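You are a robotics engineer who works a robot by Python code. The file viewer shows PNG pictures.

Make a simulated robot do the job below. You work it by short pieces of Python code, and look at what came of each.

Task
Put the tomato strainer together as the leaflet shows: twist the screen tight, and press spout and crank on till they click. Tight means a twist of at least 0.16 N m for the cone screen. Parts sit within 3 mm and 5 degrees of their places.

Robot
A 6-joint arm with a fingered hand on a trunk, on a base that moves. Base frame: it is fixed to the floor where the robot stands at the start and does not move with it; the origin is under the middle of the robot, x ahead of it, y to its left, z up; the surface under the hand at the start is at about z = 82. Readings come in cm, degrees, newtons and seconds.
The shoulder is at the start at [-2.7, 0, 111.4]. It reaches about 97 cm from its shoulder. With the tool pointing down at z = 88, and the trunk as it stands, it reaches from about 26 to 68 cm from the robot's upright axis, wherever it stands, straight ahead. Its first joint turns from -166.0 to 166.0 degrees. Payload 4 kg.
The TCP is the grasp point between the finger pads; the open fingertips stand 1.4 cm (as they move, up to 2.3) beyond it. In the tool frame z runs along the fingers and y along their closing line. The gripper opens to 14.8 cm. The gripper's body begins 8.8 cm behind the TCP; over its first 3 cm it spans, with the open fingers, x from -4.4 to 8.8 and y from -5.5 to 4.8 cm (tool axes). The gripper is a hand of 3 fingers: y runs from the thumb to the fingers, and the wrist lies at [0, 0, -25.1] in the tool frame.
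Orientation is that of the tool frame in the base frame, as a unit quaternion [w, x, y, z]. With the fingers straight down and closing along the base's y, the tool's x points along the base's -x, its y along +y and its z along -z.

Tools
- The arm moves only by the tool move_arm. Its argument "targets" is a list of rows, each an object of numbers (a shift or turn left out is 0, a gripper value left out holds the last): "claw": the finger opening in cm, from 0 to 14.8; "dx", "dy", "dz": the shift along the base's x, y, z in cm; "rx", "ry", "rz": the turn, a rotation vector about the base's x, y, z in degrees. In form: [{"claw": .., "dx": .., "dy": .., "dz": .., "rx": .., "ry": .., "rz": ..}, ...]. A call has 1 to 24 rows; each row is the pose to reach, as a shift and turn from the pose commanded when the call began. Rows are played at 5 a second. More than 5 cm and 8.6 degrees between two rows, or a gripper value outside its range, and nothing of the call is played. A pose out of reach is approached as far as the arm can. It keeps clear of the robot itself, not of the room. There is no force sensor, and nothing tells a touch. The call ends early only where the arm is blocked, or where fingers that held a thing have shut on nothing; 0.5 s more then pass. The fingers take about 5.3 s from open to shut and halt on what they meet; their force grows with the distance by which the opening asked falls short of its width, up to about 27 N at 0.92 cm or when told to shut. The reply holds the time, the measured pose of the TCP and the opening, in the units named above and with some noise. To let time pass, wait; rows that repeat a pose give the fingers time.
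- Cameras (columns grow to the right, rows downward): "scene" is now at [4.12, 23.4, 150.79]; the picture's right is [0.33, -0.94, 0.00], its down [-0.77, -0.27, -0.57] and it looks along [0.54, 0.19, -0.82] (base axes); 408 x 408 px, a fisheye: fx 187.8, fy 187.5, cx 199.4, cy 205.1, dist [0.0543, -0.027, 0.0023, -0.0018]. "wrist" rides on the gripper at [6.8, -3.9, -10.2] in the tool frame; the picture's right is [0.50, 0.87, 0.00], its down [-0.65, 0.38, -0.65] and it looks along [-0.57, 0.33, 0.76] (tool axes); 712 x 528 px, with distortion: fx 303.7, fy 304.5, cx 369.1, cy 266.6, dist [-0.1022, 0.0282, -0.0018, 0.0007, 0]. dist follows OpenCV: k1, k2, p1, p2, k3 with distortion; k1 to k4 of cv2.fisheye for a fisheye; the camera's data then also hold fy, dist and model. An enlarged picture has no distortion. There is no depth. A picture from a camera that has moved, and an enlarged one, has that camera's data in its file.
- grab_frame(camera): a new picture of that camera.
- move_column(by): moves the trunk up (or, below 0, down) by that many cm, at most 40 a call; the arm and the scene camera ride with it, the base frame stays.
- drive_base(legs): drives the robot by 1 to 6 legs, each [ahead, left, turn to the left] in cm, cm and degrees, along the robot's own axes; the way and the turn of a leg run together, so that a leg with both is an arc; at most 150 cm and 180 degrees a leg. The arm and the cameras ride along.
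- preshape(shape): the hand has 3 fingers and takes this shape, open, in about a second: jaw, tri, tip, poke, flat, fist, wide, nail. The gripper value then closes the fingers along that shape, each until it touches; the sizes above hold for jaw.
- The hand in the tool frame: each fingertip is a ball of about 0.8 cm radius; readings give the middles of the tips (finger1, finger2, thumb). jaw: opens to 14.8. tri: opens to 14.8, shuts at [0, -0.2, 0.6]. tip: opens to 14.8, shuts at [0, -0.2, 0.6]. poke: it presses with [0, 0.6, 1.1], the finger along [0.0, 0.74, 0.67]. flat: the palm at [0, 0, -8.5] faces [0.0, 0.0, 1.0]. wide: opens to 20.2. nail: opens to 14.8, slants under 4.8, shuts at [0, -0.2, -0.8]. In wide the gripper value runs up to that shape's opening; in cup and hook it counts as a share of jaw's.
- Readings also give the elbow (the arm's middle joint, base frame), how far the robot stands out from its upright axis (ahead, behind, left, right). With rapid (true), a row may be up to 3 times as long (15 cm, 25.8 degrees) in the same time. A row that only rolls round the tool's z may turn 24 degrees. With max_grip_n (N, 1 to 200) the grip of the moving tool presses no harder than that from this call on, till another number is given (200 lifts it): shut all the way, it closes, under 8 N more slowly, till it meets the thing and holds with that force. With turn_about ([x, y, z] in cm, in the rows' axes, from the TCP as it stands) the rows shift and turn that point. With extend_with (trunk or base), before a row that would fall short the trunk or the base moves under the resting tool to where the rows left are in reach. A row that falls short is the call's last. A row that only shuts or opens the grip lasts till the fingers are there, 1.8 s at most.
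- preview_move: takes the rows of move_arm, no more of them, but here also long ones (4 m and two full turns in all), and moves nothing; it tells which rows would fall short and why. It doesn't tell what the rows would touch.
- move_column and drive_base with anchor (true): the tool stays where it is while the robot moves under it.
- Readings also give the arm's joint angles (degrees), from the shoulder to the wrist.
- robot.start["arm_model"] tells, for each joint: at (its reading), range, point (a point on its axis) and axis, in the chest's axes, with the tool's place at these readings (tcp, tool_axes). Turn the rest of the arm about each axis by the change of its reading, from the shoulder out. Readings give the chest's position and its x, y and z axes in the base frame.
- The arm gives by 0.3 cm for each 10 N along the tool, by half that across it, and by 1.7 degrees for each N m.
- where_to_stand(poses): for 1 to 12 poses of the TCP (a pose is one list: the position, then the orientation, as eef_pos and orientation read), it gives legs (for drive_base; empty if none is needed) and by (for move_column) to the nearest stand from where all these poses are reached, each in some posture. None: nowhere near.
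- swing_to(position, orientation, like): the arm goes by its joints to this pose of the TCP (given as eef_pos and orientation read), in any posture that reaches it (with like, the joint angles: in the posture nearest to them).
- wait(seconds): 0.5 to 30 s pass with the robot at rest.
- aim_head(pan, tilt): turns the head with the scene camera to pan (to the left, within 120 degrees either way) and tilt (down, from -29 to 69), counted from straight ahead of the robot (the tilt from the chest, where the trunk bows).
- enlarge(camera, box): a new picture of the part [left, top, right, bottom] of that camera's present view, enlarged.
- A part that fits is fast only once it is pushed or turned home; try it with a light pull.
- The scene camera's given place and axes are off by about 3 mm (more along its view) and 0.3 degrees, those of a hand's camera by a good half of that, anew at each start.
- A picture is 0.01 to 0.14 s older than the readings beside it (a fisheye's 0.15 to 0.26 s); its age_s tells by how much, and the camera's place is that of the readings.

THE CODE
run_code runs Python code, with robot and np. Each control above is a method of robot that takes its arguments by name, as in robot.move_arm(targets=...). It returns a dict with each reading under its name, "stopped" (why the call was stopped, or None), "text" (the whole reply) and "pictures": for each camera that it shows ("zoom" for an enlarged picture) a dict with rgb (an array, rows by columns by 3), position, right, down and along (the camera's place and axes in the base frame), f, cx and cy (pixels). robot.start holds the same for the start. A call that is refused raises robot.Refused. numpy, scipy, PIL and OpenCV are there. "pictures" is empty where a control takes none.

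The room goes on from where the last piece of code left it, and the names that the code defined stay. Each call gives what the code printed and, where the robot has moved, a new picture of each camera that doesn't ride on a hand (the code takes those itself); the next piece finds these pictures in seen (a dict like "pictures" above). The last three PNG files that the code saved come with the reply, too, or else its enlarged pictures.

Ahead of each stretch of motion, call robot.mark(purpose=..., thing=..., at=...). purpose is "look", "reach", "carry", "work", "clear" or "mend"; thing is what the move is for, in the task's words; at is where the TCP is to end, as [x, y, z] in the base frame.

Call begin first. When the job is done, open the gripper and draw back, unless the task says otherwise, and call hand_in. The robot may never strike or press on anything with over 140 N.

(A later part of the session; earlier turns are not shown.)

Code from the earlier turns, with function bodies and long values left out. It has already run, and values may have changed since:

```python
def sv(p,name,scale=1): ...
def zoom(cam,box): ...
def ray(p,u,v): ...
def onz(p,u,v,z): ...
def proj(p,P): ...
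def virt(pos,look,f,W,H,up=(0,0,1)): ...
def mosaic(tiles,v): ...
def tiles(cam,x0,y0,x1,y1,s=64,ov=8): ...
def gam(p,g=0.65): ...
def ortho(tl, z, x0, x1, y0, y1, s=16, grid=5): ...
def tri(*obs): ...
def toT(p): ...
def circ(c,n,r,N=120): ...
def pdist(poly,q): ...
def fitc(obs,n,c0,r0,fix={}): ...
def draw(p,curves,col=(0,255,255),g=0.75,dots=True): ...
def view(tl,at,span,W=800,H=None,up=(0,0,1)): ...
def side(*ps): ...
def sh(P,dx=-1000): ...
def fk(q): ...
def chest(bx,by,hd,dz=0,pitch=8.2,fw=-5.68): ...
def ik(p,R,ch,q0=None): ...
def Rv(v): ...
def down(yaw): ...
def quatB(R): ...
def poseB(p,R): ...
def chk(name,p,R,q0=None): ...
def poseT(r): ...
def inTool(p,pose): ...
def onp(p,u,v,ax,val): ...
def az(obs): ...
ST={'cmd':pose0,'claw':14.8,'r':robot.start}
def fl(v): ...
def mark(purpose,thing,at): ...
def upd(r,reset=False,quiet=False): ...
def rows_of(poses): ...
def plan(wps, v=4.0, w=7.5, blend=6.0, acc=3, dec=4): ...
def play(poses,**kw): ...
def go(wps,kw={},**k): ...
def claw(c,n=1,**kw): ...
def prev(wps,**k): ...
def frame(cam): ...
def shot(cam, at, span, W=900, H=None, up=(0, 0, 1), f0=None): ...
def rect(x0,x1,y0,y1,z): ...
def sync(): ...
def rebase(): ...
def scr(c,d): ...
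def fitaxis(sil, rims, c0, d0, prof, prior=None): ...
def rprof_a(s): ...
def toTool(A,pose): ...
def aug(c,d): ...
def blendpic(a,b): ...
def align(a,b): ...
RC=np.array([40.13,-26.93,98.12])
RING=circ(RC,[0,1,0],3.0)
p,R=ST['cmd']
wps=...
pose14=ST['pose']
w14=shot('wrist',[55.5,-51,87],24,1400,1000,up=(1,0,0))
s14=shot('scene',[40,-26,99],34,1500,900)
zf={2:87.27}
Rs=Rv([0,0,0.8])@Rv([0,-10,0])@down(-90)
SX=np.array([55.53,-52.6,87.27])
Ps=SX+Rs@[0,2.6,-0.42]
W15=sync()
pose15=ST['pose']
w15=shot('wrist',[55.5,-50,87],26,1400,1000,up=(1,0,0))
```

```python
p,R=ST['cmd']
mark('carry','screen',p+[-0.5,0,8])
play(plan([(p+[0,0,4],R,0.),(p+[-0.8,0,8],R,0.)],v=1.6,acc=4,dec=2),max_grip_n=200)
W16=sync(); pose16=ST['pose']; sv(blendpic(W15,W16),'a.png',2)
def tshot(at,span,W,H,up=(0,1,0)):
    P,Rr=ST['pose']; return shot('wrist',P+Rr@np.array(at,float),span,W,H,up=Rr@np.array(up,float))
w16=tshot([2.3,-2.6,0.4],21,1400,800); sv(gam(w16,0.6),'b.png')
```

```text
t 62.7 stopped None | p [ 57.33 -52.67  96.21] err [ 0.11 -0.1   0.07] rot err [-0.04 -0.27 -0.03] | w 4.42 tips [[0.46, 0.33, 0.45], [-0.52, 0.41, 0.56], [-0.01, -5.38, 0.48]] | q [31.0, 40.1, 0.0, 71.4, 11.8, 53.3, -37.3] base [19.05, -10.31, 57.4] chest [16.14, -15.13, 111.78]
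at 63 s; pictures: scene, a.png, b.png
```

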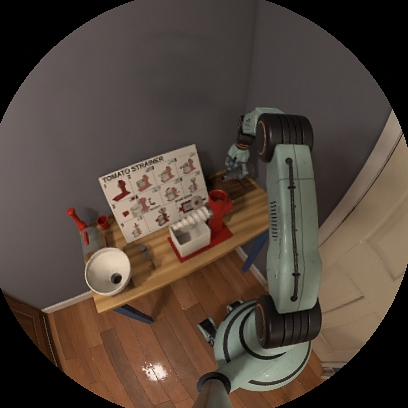

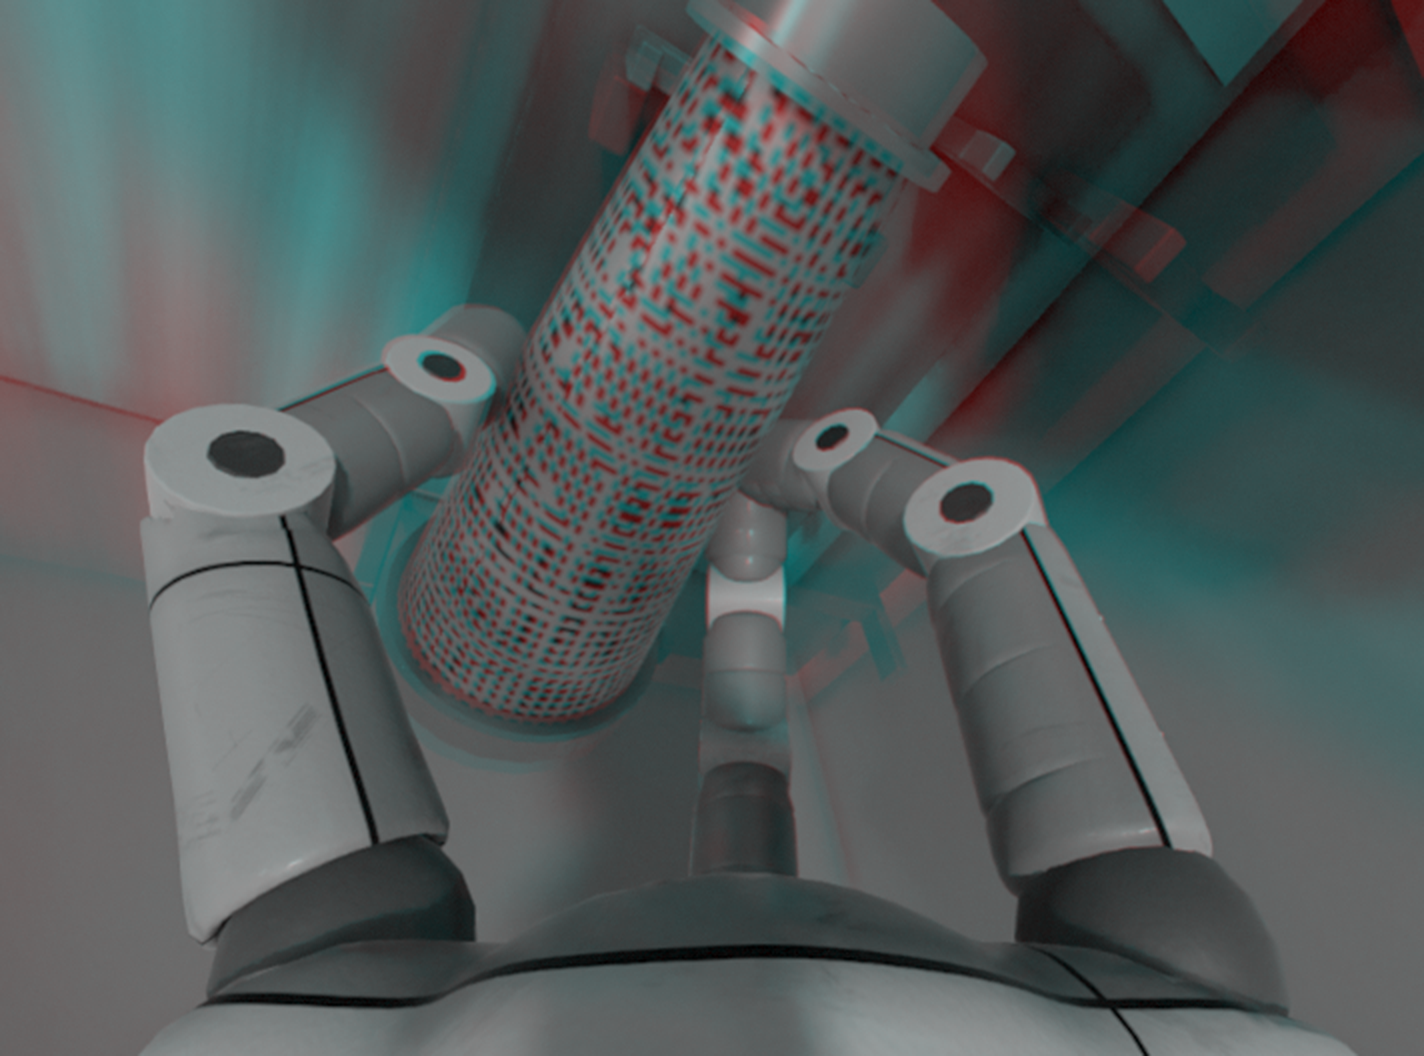

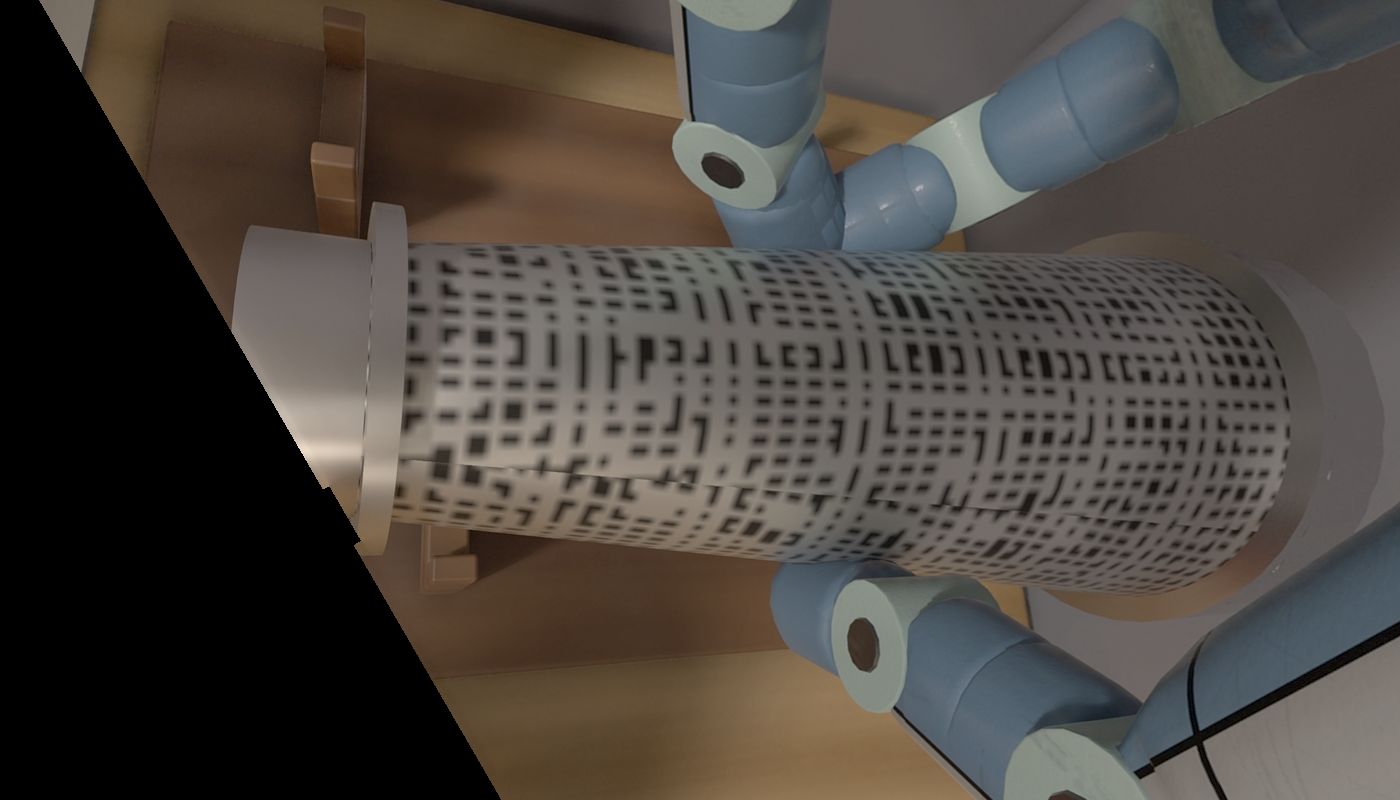

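```python
def rprof_s(s): return 3.25+(np.asarray(s)-1.7)*(1.7-3.25)/(14.72-1.7)
def scr(c,d):
    c=np.array(c,float); d=np.array(d,float); d/=np.linalg.norm(d)
    return [circ(c+d*s,d,r) for s,r in[(0,3.73),(1.7,3.73),(1.7,3.25),(14.72,2.12),(15.05,2.12),(16.4,1.7)]]
B14=fitaxis([(w14,[(420,364),(600,359),(800,354),(1000,348),(410,585),(600,614),(800,643),(1000,673)])],[(w14,15.05,2.12,[(387,336),(381,400),(377,480),(373,560),(371,609)]),(w14,14.72,2.12,[(406,400),(403,480),(397,560)]),(w14,1.7,3.73,[(1098,331),(1140,320),(1190,336),(1235,390),(1262,470),(1263,560),(1240,640),(1190,698),(1130,716),(1075,697)]),(w14,0,3.73,[(1260,342),(1305,385),(1338,450),(1352,530),(1342,605),(1308,668),(1260,703)])],[55.6,-60.7,87.27],[0,1,0],rprof_s)
B15=fitaxis([(w15,[(500,365),(700,373),(950,382),(1100,389),(480,582),(700,615),(1000,662),(1080,674)])],[(w15,15.05,2.12,[(463,334),(455,400),(446,480),(438,560)]),(w15,14.72,2.12,[(478,400),(472,480),(464,560)]),(w15,1.7,3.73,[(1060,378),(1120,367),(1190,392),(1240,460),(1261,540),(1245,615),(1200,672),(1120,700),(1050,688)]),(w15,0,3.73,[(1250,403),(1297,460),(1321,530),(1312,590)])],[55.6,-60.7,87.27],[0,1,0],rprof_s)
B16=fitaxis([(w16,[(430,243),(700,247),(970,252),(1100,256),(410,524),(700,553),(1000,582),(1100,592)])],[(w16,15.05,2.12,[(371,215),(369,300),(365,400),(360,500)]),(w16,14.72,2.12,[(402,207),(407,300),(403,400),(393,500),(383,555)]),(w16,1.7,3.73,[(1090,242),(1150,231),(1230,255),(1295,325),(1324,420),(1312,510),(1255,585),(1160,621),(1080,608)]),(w16,0,3.73,[(1310,280),(1362,345),(1385,420),(1375,495)])],[55.,-60.7,95.27],[0,1,0],rprof_s)
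print(toTool(B15,pose15),toTool(B16,pose16))
cs,dsr=toTool(B16,pose16)
R=Rv([0,42,0])@down(-90); Ri=align(R@dsr,[0,1,0])@R
Pi=np.array([40.13,-12.6,98.1])-Ri@cs; print(Pi,Pi-Ri[:,2]*25.1)
ch=chest(1.62,-21.6,0.1)
q=chk('pre',Pi,Ri,ST['r']['joint angles'])
for a in(0,-30,-55,-62):
    Rr=Rv([0,a,0])@Ri; chk('tw',np.array([40.13,-28.3,98.1])-Rr@cs,Rr,q)
```

```text
c [ 55.65 -60.78  87.39] d [-0.0104, 0.9999, -0.0108] res [-0.    0.01  0.02  0.04 -0.    0.   -0.02 -0.03 -0.01 -0.02 -0.    0.01  0.   -0.01  0.01 -0.    0.02  0.03 -0.01 -0.08 -0.04  0.01  0.09  0.04 -0.06 -0.1
 -0.03 -0.13 -0.11  0.01  0.11  0.12 -0.  ]
c [ 55.57 -60.74  87.3 ] d [-0.0059, 1.0, 0.0008] res [ 0.    0.    0.02 -0.    0.01 -0.02 -0.04 -0.05  0.    0.02  0.   -0.02  0.03 -0.    0.01 -0.03  0.01 -0.03 -0.19 -0.03  0.09  0.13  0.   -0.04  0.07 -0.08
  0.02  0.  ]
c [ 54.83 -60.7   95.07] d [-0.0156, 0.9985, 0.0529] res [ 0.01  0.02  0.03  0.01  0.01  0.01 -0.02 -0.03 -0.01 -0.04 -0.02  0.02  0.01 -0.    0.01 -0.    0.01 -0.01  0.01 -0.03 -0.1  -0.04  0.08  0.06 -0.03 -0.05
  0.01 -0.05  0.01  0.03]
(array([-8.09, -2.76,  0.37]), array([1.  , 0.01, 0.  ])) (array([-8.07, -2.69,  0.75]), array([ 1.  ,  0.01, -0.05]))
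[42.32 -4.49 96.57] [ 59.09  -3.18 115.2 ]
pre            [-17.  45.   0.  71.   7.  98.  15.] 0.0 elbow [ 29.73 -12.95 131.09] wrist [ 59.06  -3.18 115.18]
tw             [-3. 40.  0. 79. -1. 94.  2.] 0.0 elbow [ 29.42 -20.35 133.29] wrist [ 59.06 -18.88 115.18]
tw             [ -3.  20.   0. 104.  -3.  60.   5.] 0.0 elbow [ 19.78 -20.66 142.61] wrist [ 47.99 -18.88 122.36]
tw             [ -4.   5.   0. 125.  -9.  29.  12.] 0.0 elbow [ 11.37 -21.04 146.81] wrist [ 37.   -18.88 123.41]
tw             [ -5.   2.   0. 131. -16.  20.  19.] 0.0 elbow [  9.46 -21.16 147.43] wrist [ 33.93 -18.88 122.84]
at 63 s; pictures: none, as the robot has not moved
```

```python
p,R=ST['cmd']
Rm=Rv([0,-42,0])@Ri
wps=[([50,-50,112],Rm),([42.8,-3.8,110],Ri),(Pi,Ri)]
prev(wps,v=4,acc=3,dec=5,blend=8)
mark('carry','screen',Pi)
go(wps,v=4,acc=3,dec=5,blend=8)
W17=sync(); pose17=ST['pose']; Be=(pose17[0]+pose17[1]@cs,pose17[1]@dsr); print(Be)
sv(blendpic(W16,W17),'a.png',2)
w17=tshot([2.3,-2.6,0.4],21,1400,800); sv(draw(w17,scr(*Be),g=0.6),'b.png')
s17=shot('scene',[40,-13,98],38,1700,900); sv(draw(s17,scr(*Be)+[RING]),'c.png')
```

```text
22 rows
every row is in reach
fingertips at the last pose, as now bent (base frame): [[26.2, 33.3, 96.0], [27.1, 32.9, 95.8], [24.3, 29.5, 99.8]]
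22 rows
t 67.5 stopped None | p [42.47 -4.43 96.39] err [ 0.15  0.06 -0.18] rot err [-0.07 -0.22  0.12] | w 4.37 tips [[0.42, 0.37, 0.5], [-0.52, 0.41, 0.56], [-0.01, -5.38, 0.48]] | q [-17.2, 44.9, 0.0, 70.8, 6.6, 97.4, 15.1] base [19.05, -10.31, 57.4] chest [16.13, -15.12, 111.79]
(array([ 40.2 , -12.57,  97.98]), array([-0.,  1., -0.]))
at 68 s; pictures: scene, a.png, b.png, c.png
```

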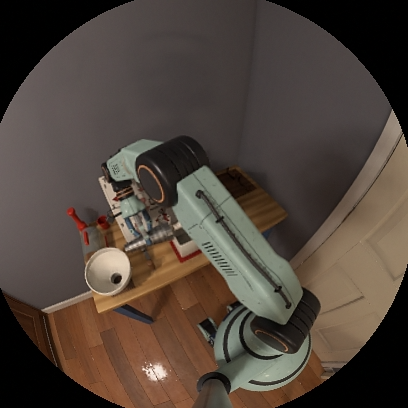

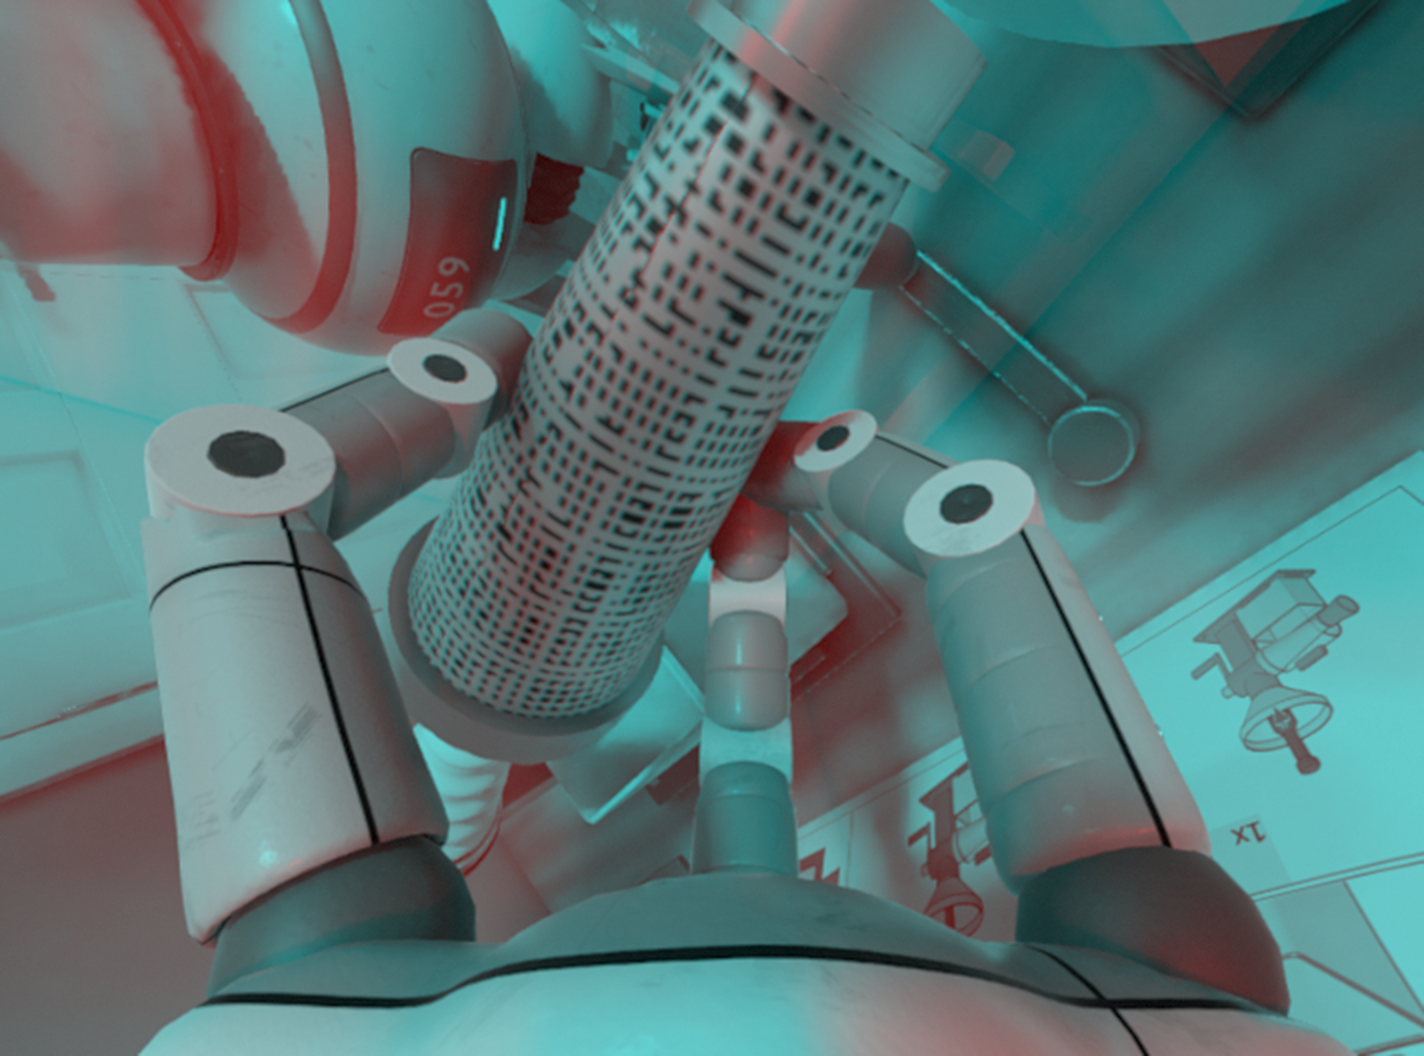

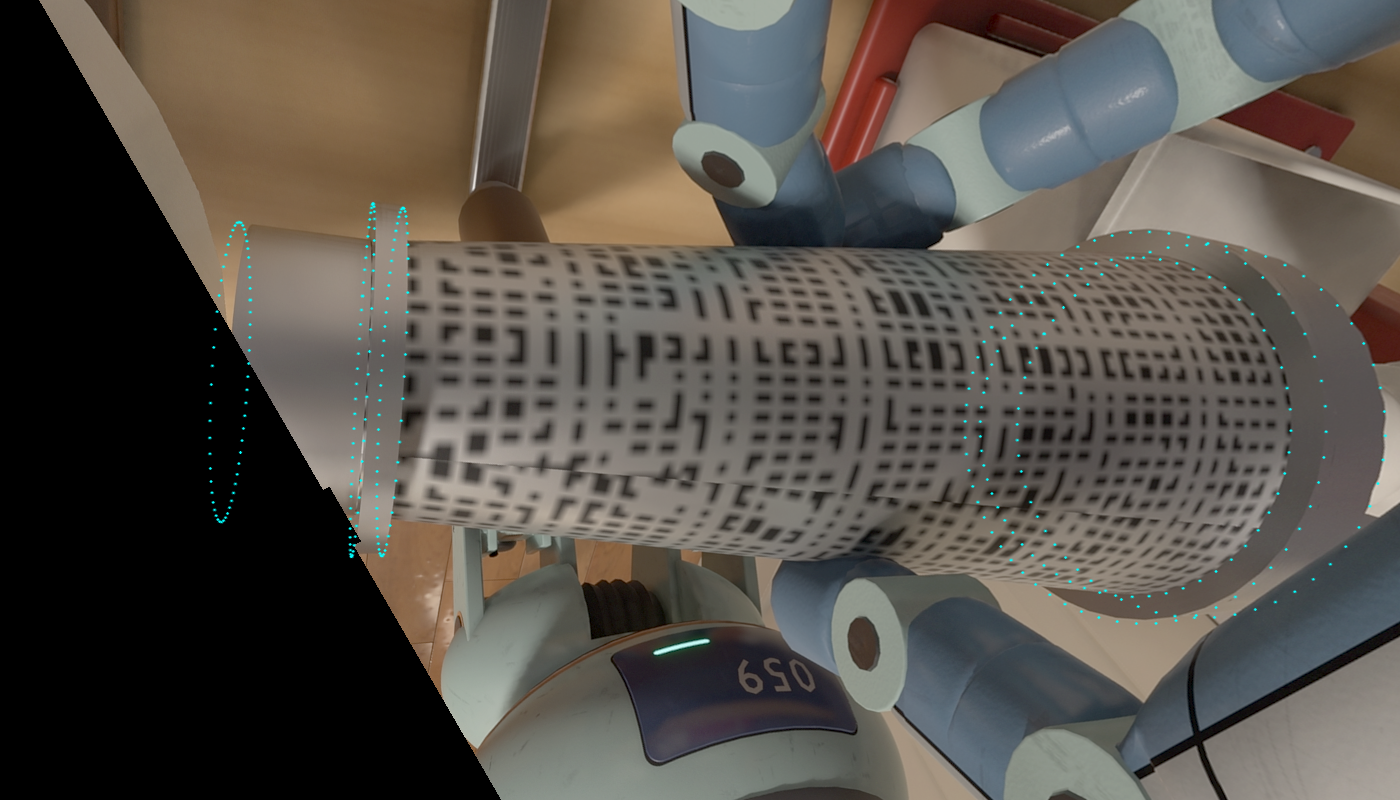

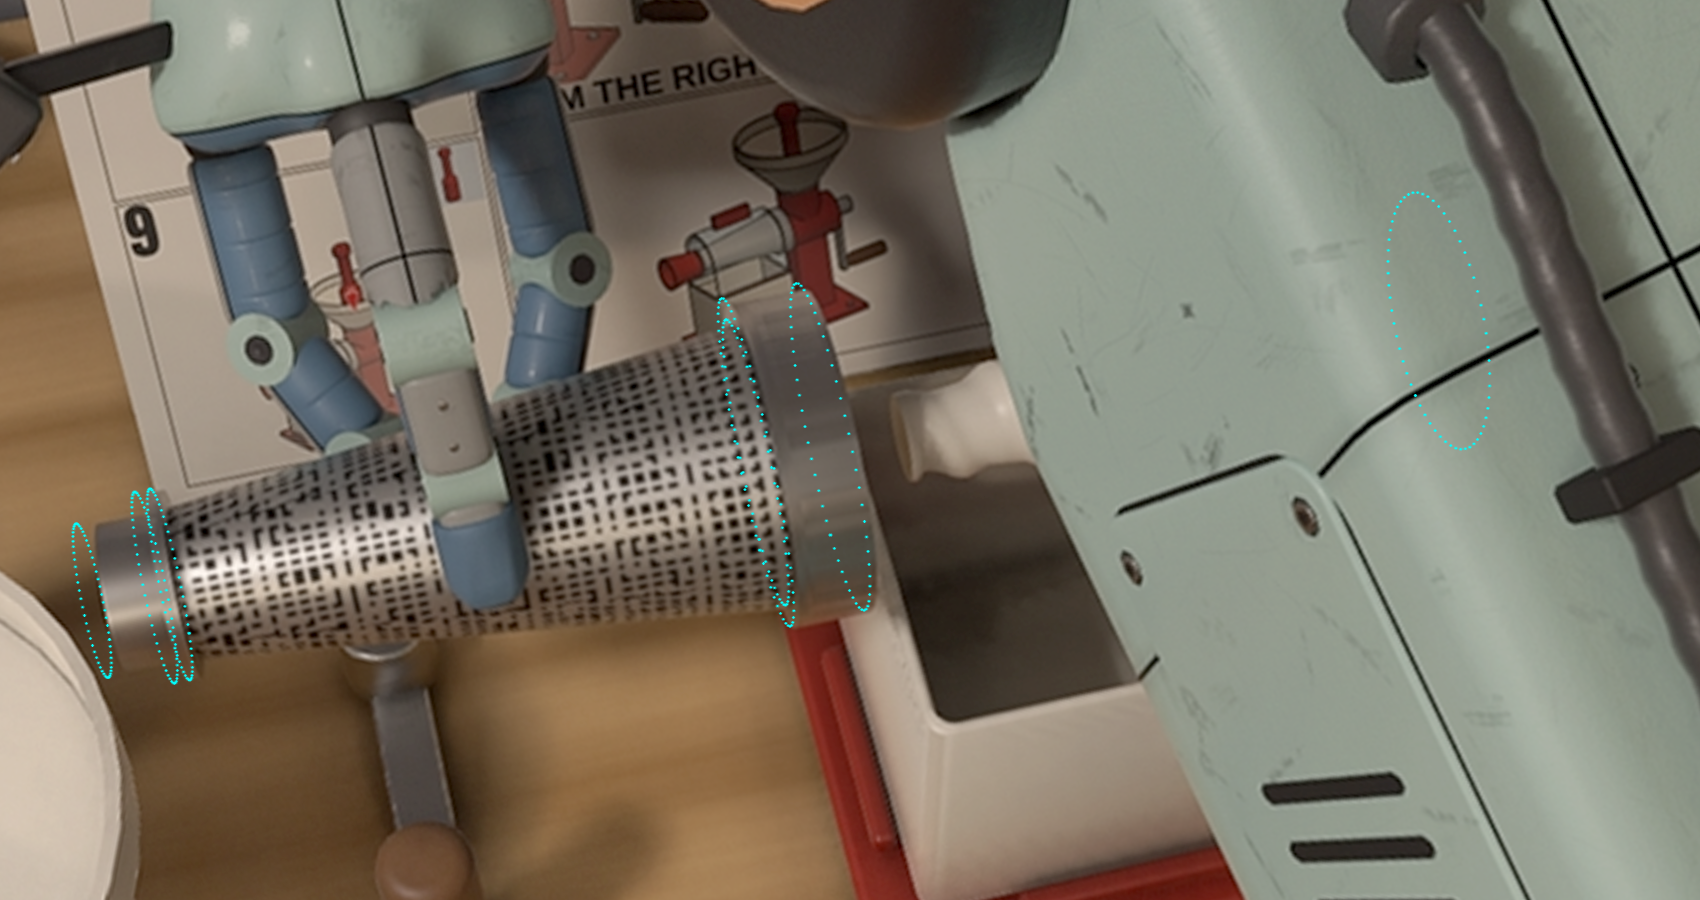

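```python
p,R=ST['cmd']
mark('carry','screen',p+[0,-15.6,0])
go([(p+[-0.06,-13.4,0.1],R)],v=1.5,acc=3,dec=4)
W18=sync(); pose18=ST['pose']; Be=(pose18[0]+pose18[1]@cs,pose18[1]@dsr); print(Be)
sv(blendpic(W17,W18),'a.png',2)
w18=shot('wrist',RC,12,900,900); s18=shot('scene',RC,12,900,900); sv(side(draw(w18,scr(*Be)[:1]+[RING]),draw(s18,scr(*Be)[:1]+[RING])),'b.png')
```

```text
12 rows
t 70.2 stopped None | p [ 42.26 -17.91  96.75] err [ 0.   -0.02  0.08] rot err [-0.11 -0.23  0.02] | w 4.37 tips [[0.42, 0.37, 0.5], [-0.52, 0.41, 0.56], [-0.01, -5.38, 0.48]] | q [-4.7, 40.1, 0.0, 79.1, -0.3, 94.4, 3.8] base [19.05, -10.31, 57.4] chest [16.14, -15.13, 111.78]
(array([ 40.03, -26.01,  98.27]), array([ 0.,  1., -0.]))
at 70 s; pictures: scene, a.png, b.png
```

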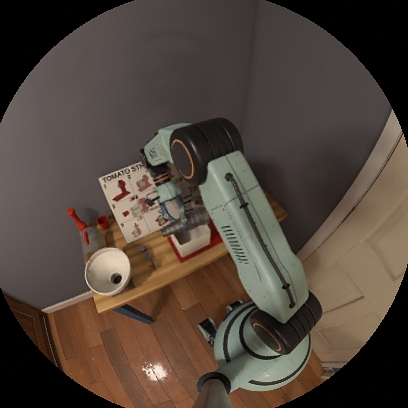

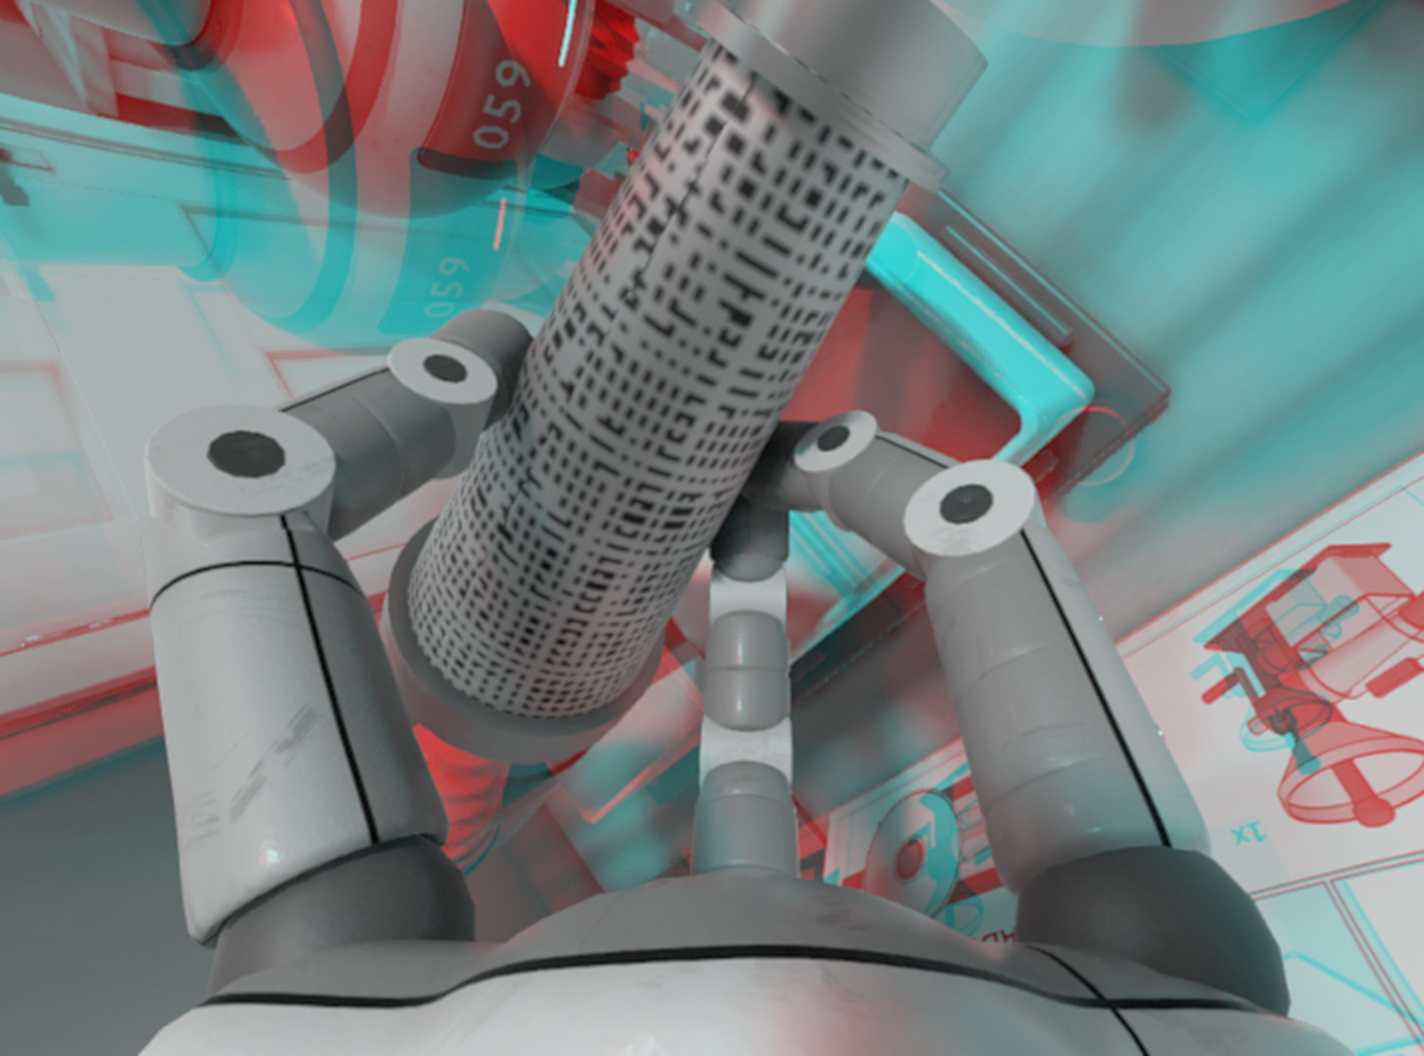

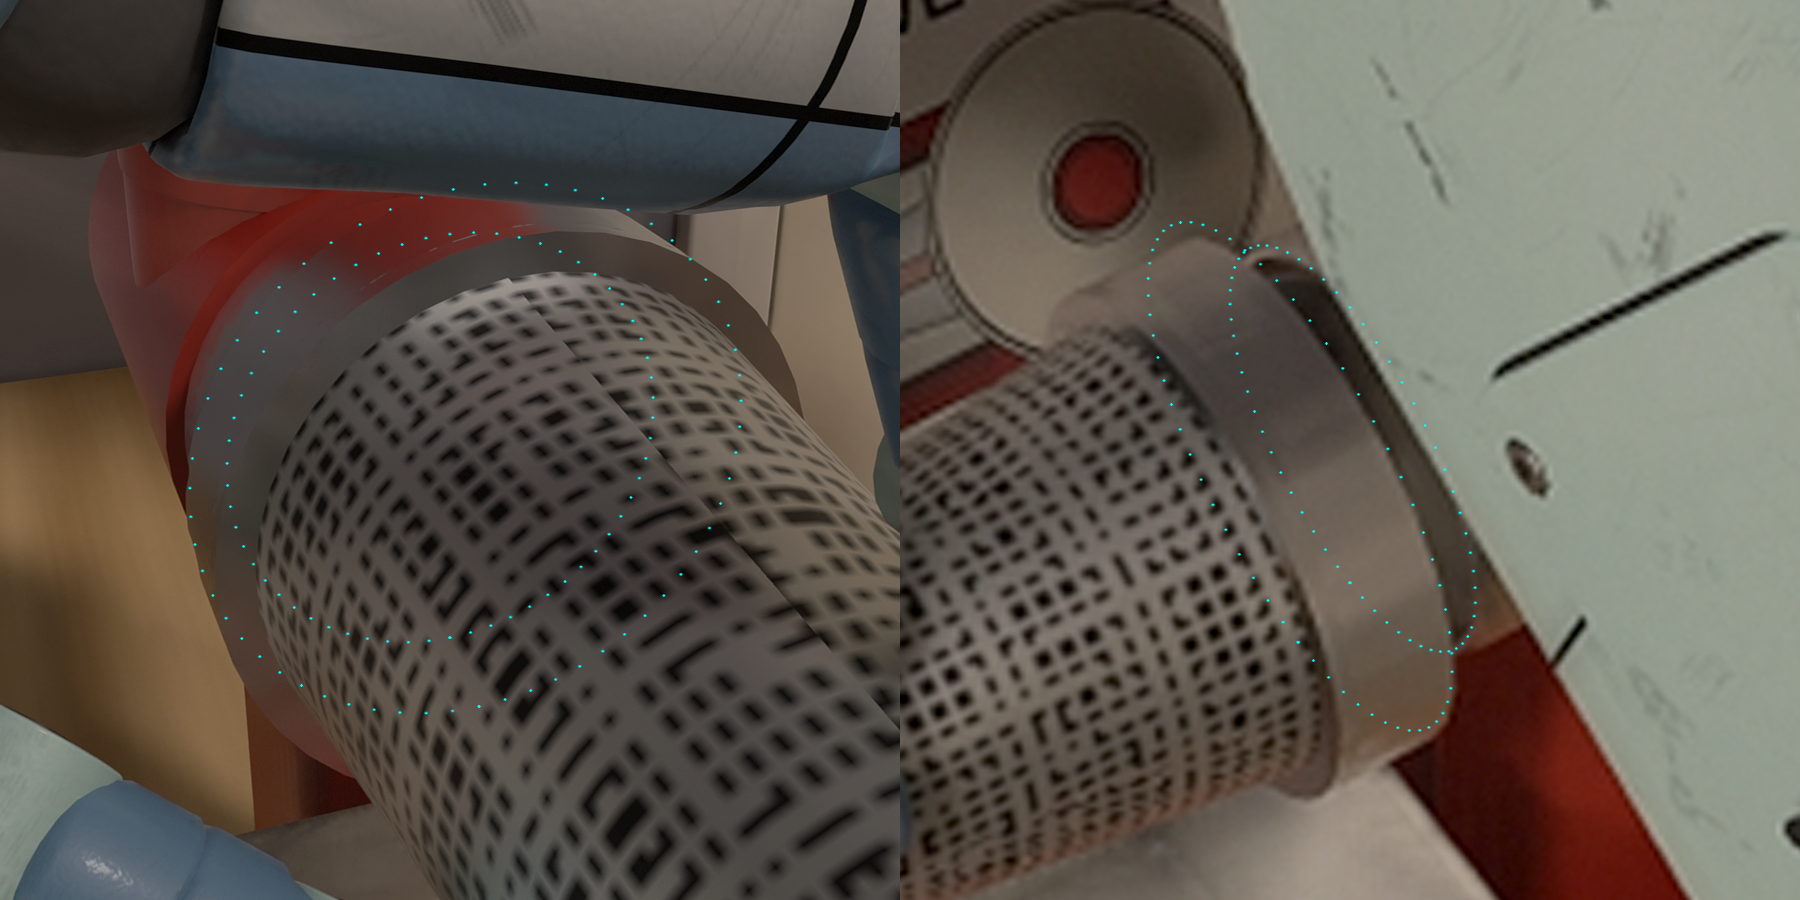

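```python
p,R=ST['cmd']
go([(p+[0.14,-0.5,-0.1],R),(p+[0.14,-2.2,-0.1],R)],v=0.45,acc=2,dec=2,blend=0.2)
W19=sync(); pose19=ST['pose']; Be=(pose19[0]+pose19[1]@cs,pose19[1]@dsr); print(Be)
sv(blendpic(W18,W19),'a.png',2)
w19=shot('wrist',RC,12,900,900); s19=shot('scene',RC,12,900,900); sv(side(draw(w19,scr(*Be)[:1]+[RING]),draw(s19,scr(*Be)[:1]+[RING])),'b.png')
```

```text
6 rows
t 71.8 stopped None | p [ 42.5  -19.76  96.66] err [0.1  0.32 0.09] rot err [-0.25 -0.08 -0.24] | w 4.32 tips [[0.42, 0.37, 0.5], [-0.43, 0.5, 0.56], [-0.01, -5.38, 0.48]] | q [-2.8, 40.3, 0.0, 78.9, -1.3, 94.4, 2.4] base [19.04, -10.3, 57.4] chest [15.93, -15.02, 111.81]
(array([ 40.2 , -27.83,  98.24]), array([ 0.,  1., -0.]))
at 72 s; pictures: scene, a.png, b.png
```

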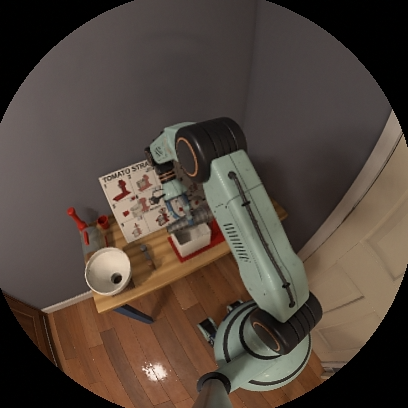

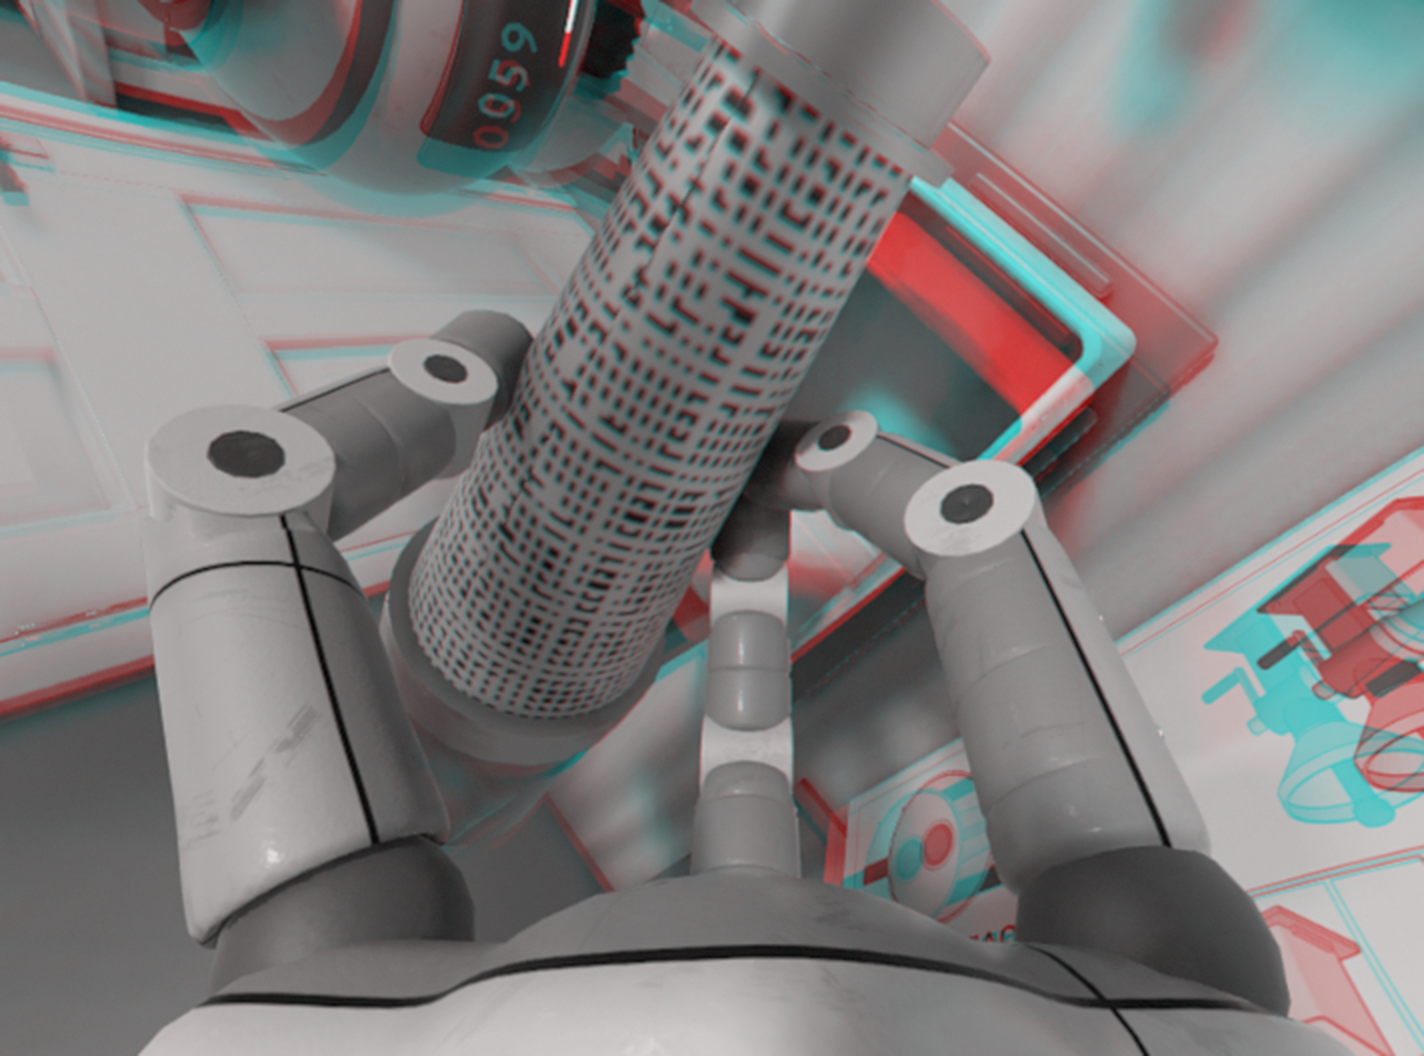

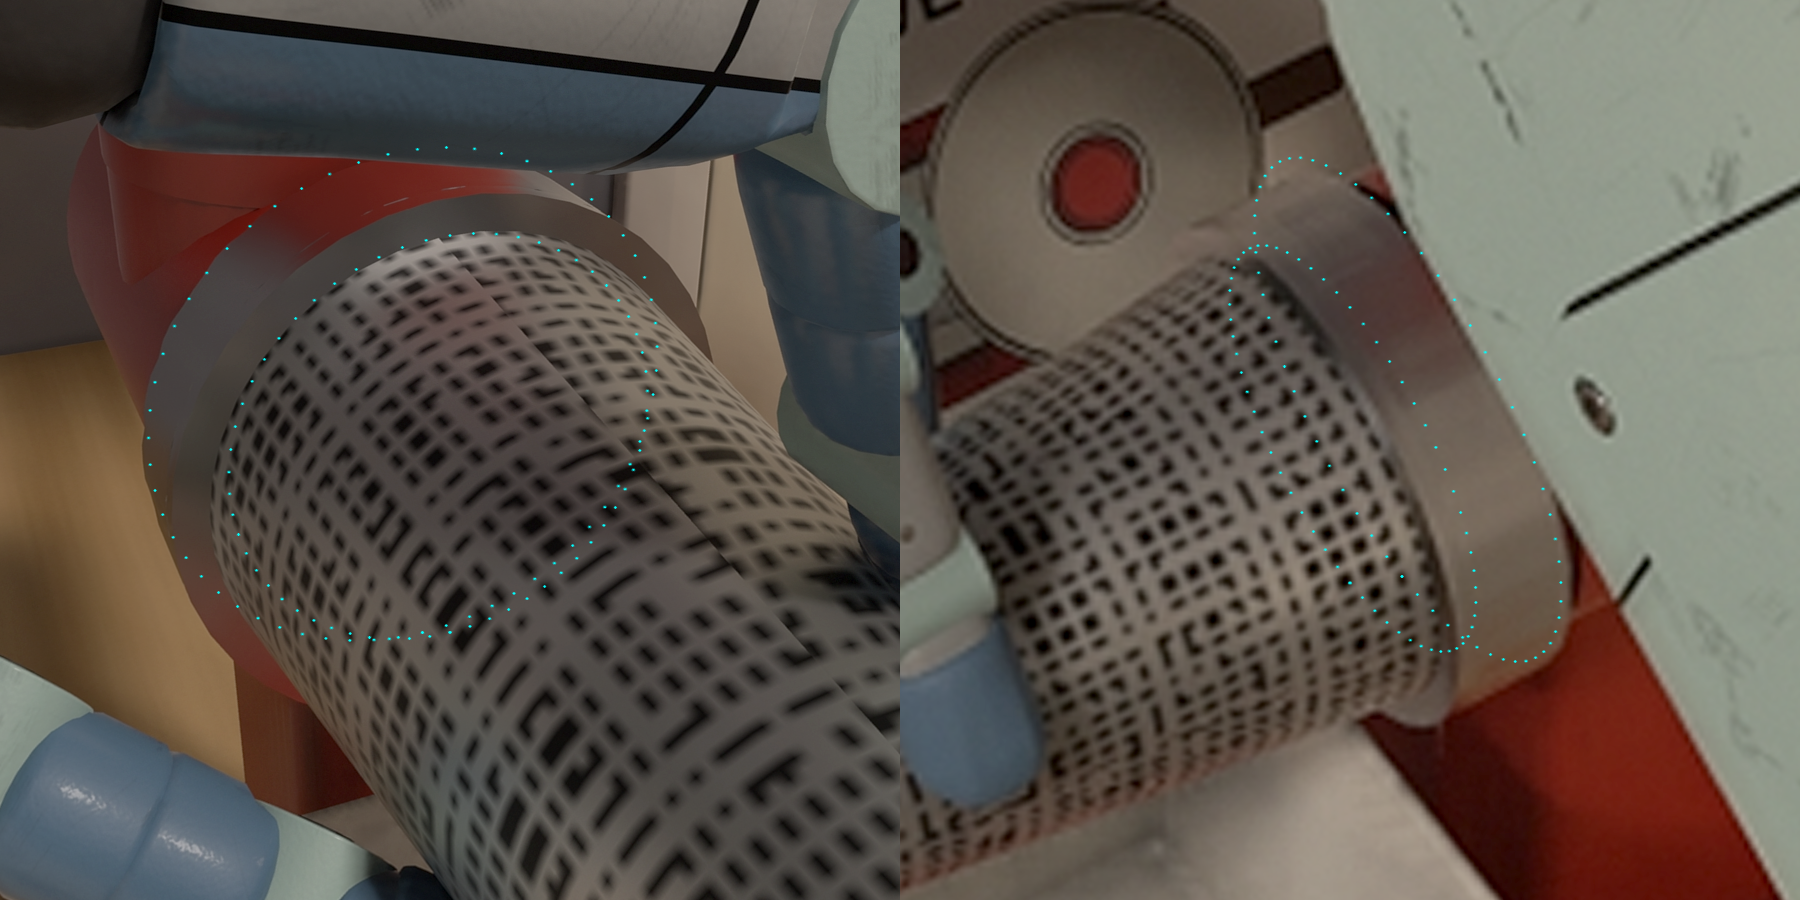

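```python
def twist(ang,step=4.,dy=0.):
    p,R=ST['cmd']; c=p+R@cs; n=int(np.ceil(abs(ang)/step))+1; k=np.arange(n); sp=np.minimum(1,np.minimum((k+1)/2,(n-k)/2)); u=np.cumsum(sp)/sp.sum()
    ps=[(c+Rv([0,ang*t,0])@(p-c)+[0,dy*t,0],Rv([0,ang*t,0])@R,None) for t in u]; return ps
ps=twist(-30,dy=0.05); mark('work','screen',twist(-60)[-1][0]); play(ps)
W20=sync(); pose20=ST['pose']; Be=(pose20[0]+pose20[1]@cs,pose20[1]@dsr); print(Be)
sv(blendpic(W19,W20),'a.png',2)
w20=shot('wrist',RC,12,900,900); s20=shot('scene',RC,12,900,900); sv(side(draw(w20,scr(*Be)[:1]+[RING]),draw(s20,scr(*Be)[:1]+[RING])),'b.png')
```

```text
t 73.9 stopped None | p [ 42.84 -19.82  97.91] err [-0.03  0.22  0.04] rot err [-0.3   0.21 -0.13] | w 4.26 tips [[0.42, 0.37, 0.5], [-0.45, 0.55, 0.56], [-0.01, -5.32, 0.52]] | q [-3.6, 20.0, 0.0, 103.7, -3.3, 60.5, 5.3] base [19.05, -10.31, 57.4] chest [15.94, -15.04, 111.81]
(array([ 40.15, -28.01,  98.16]), array([ 0.  ,  1.  , -0.01]))
at 74 s; pictures: scene, a.png, b.png
```

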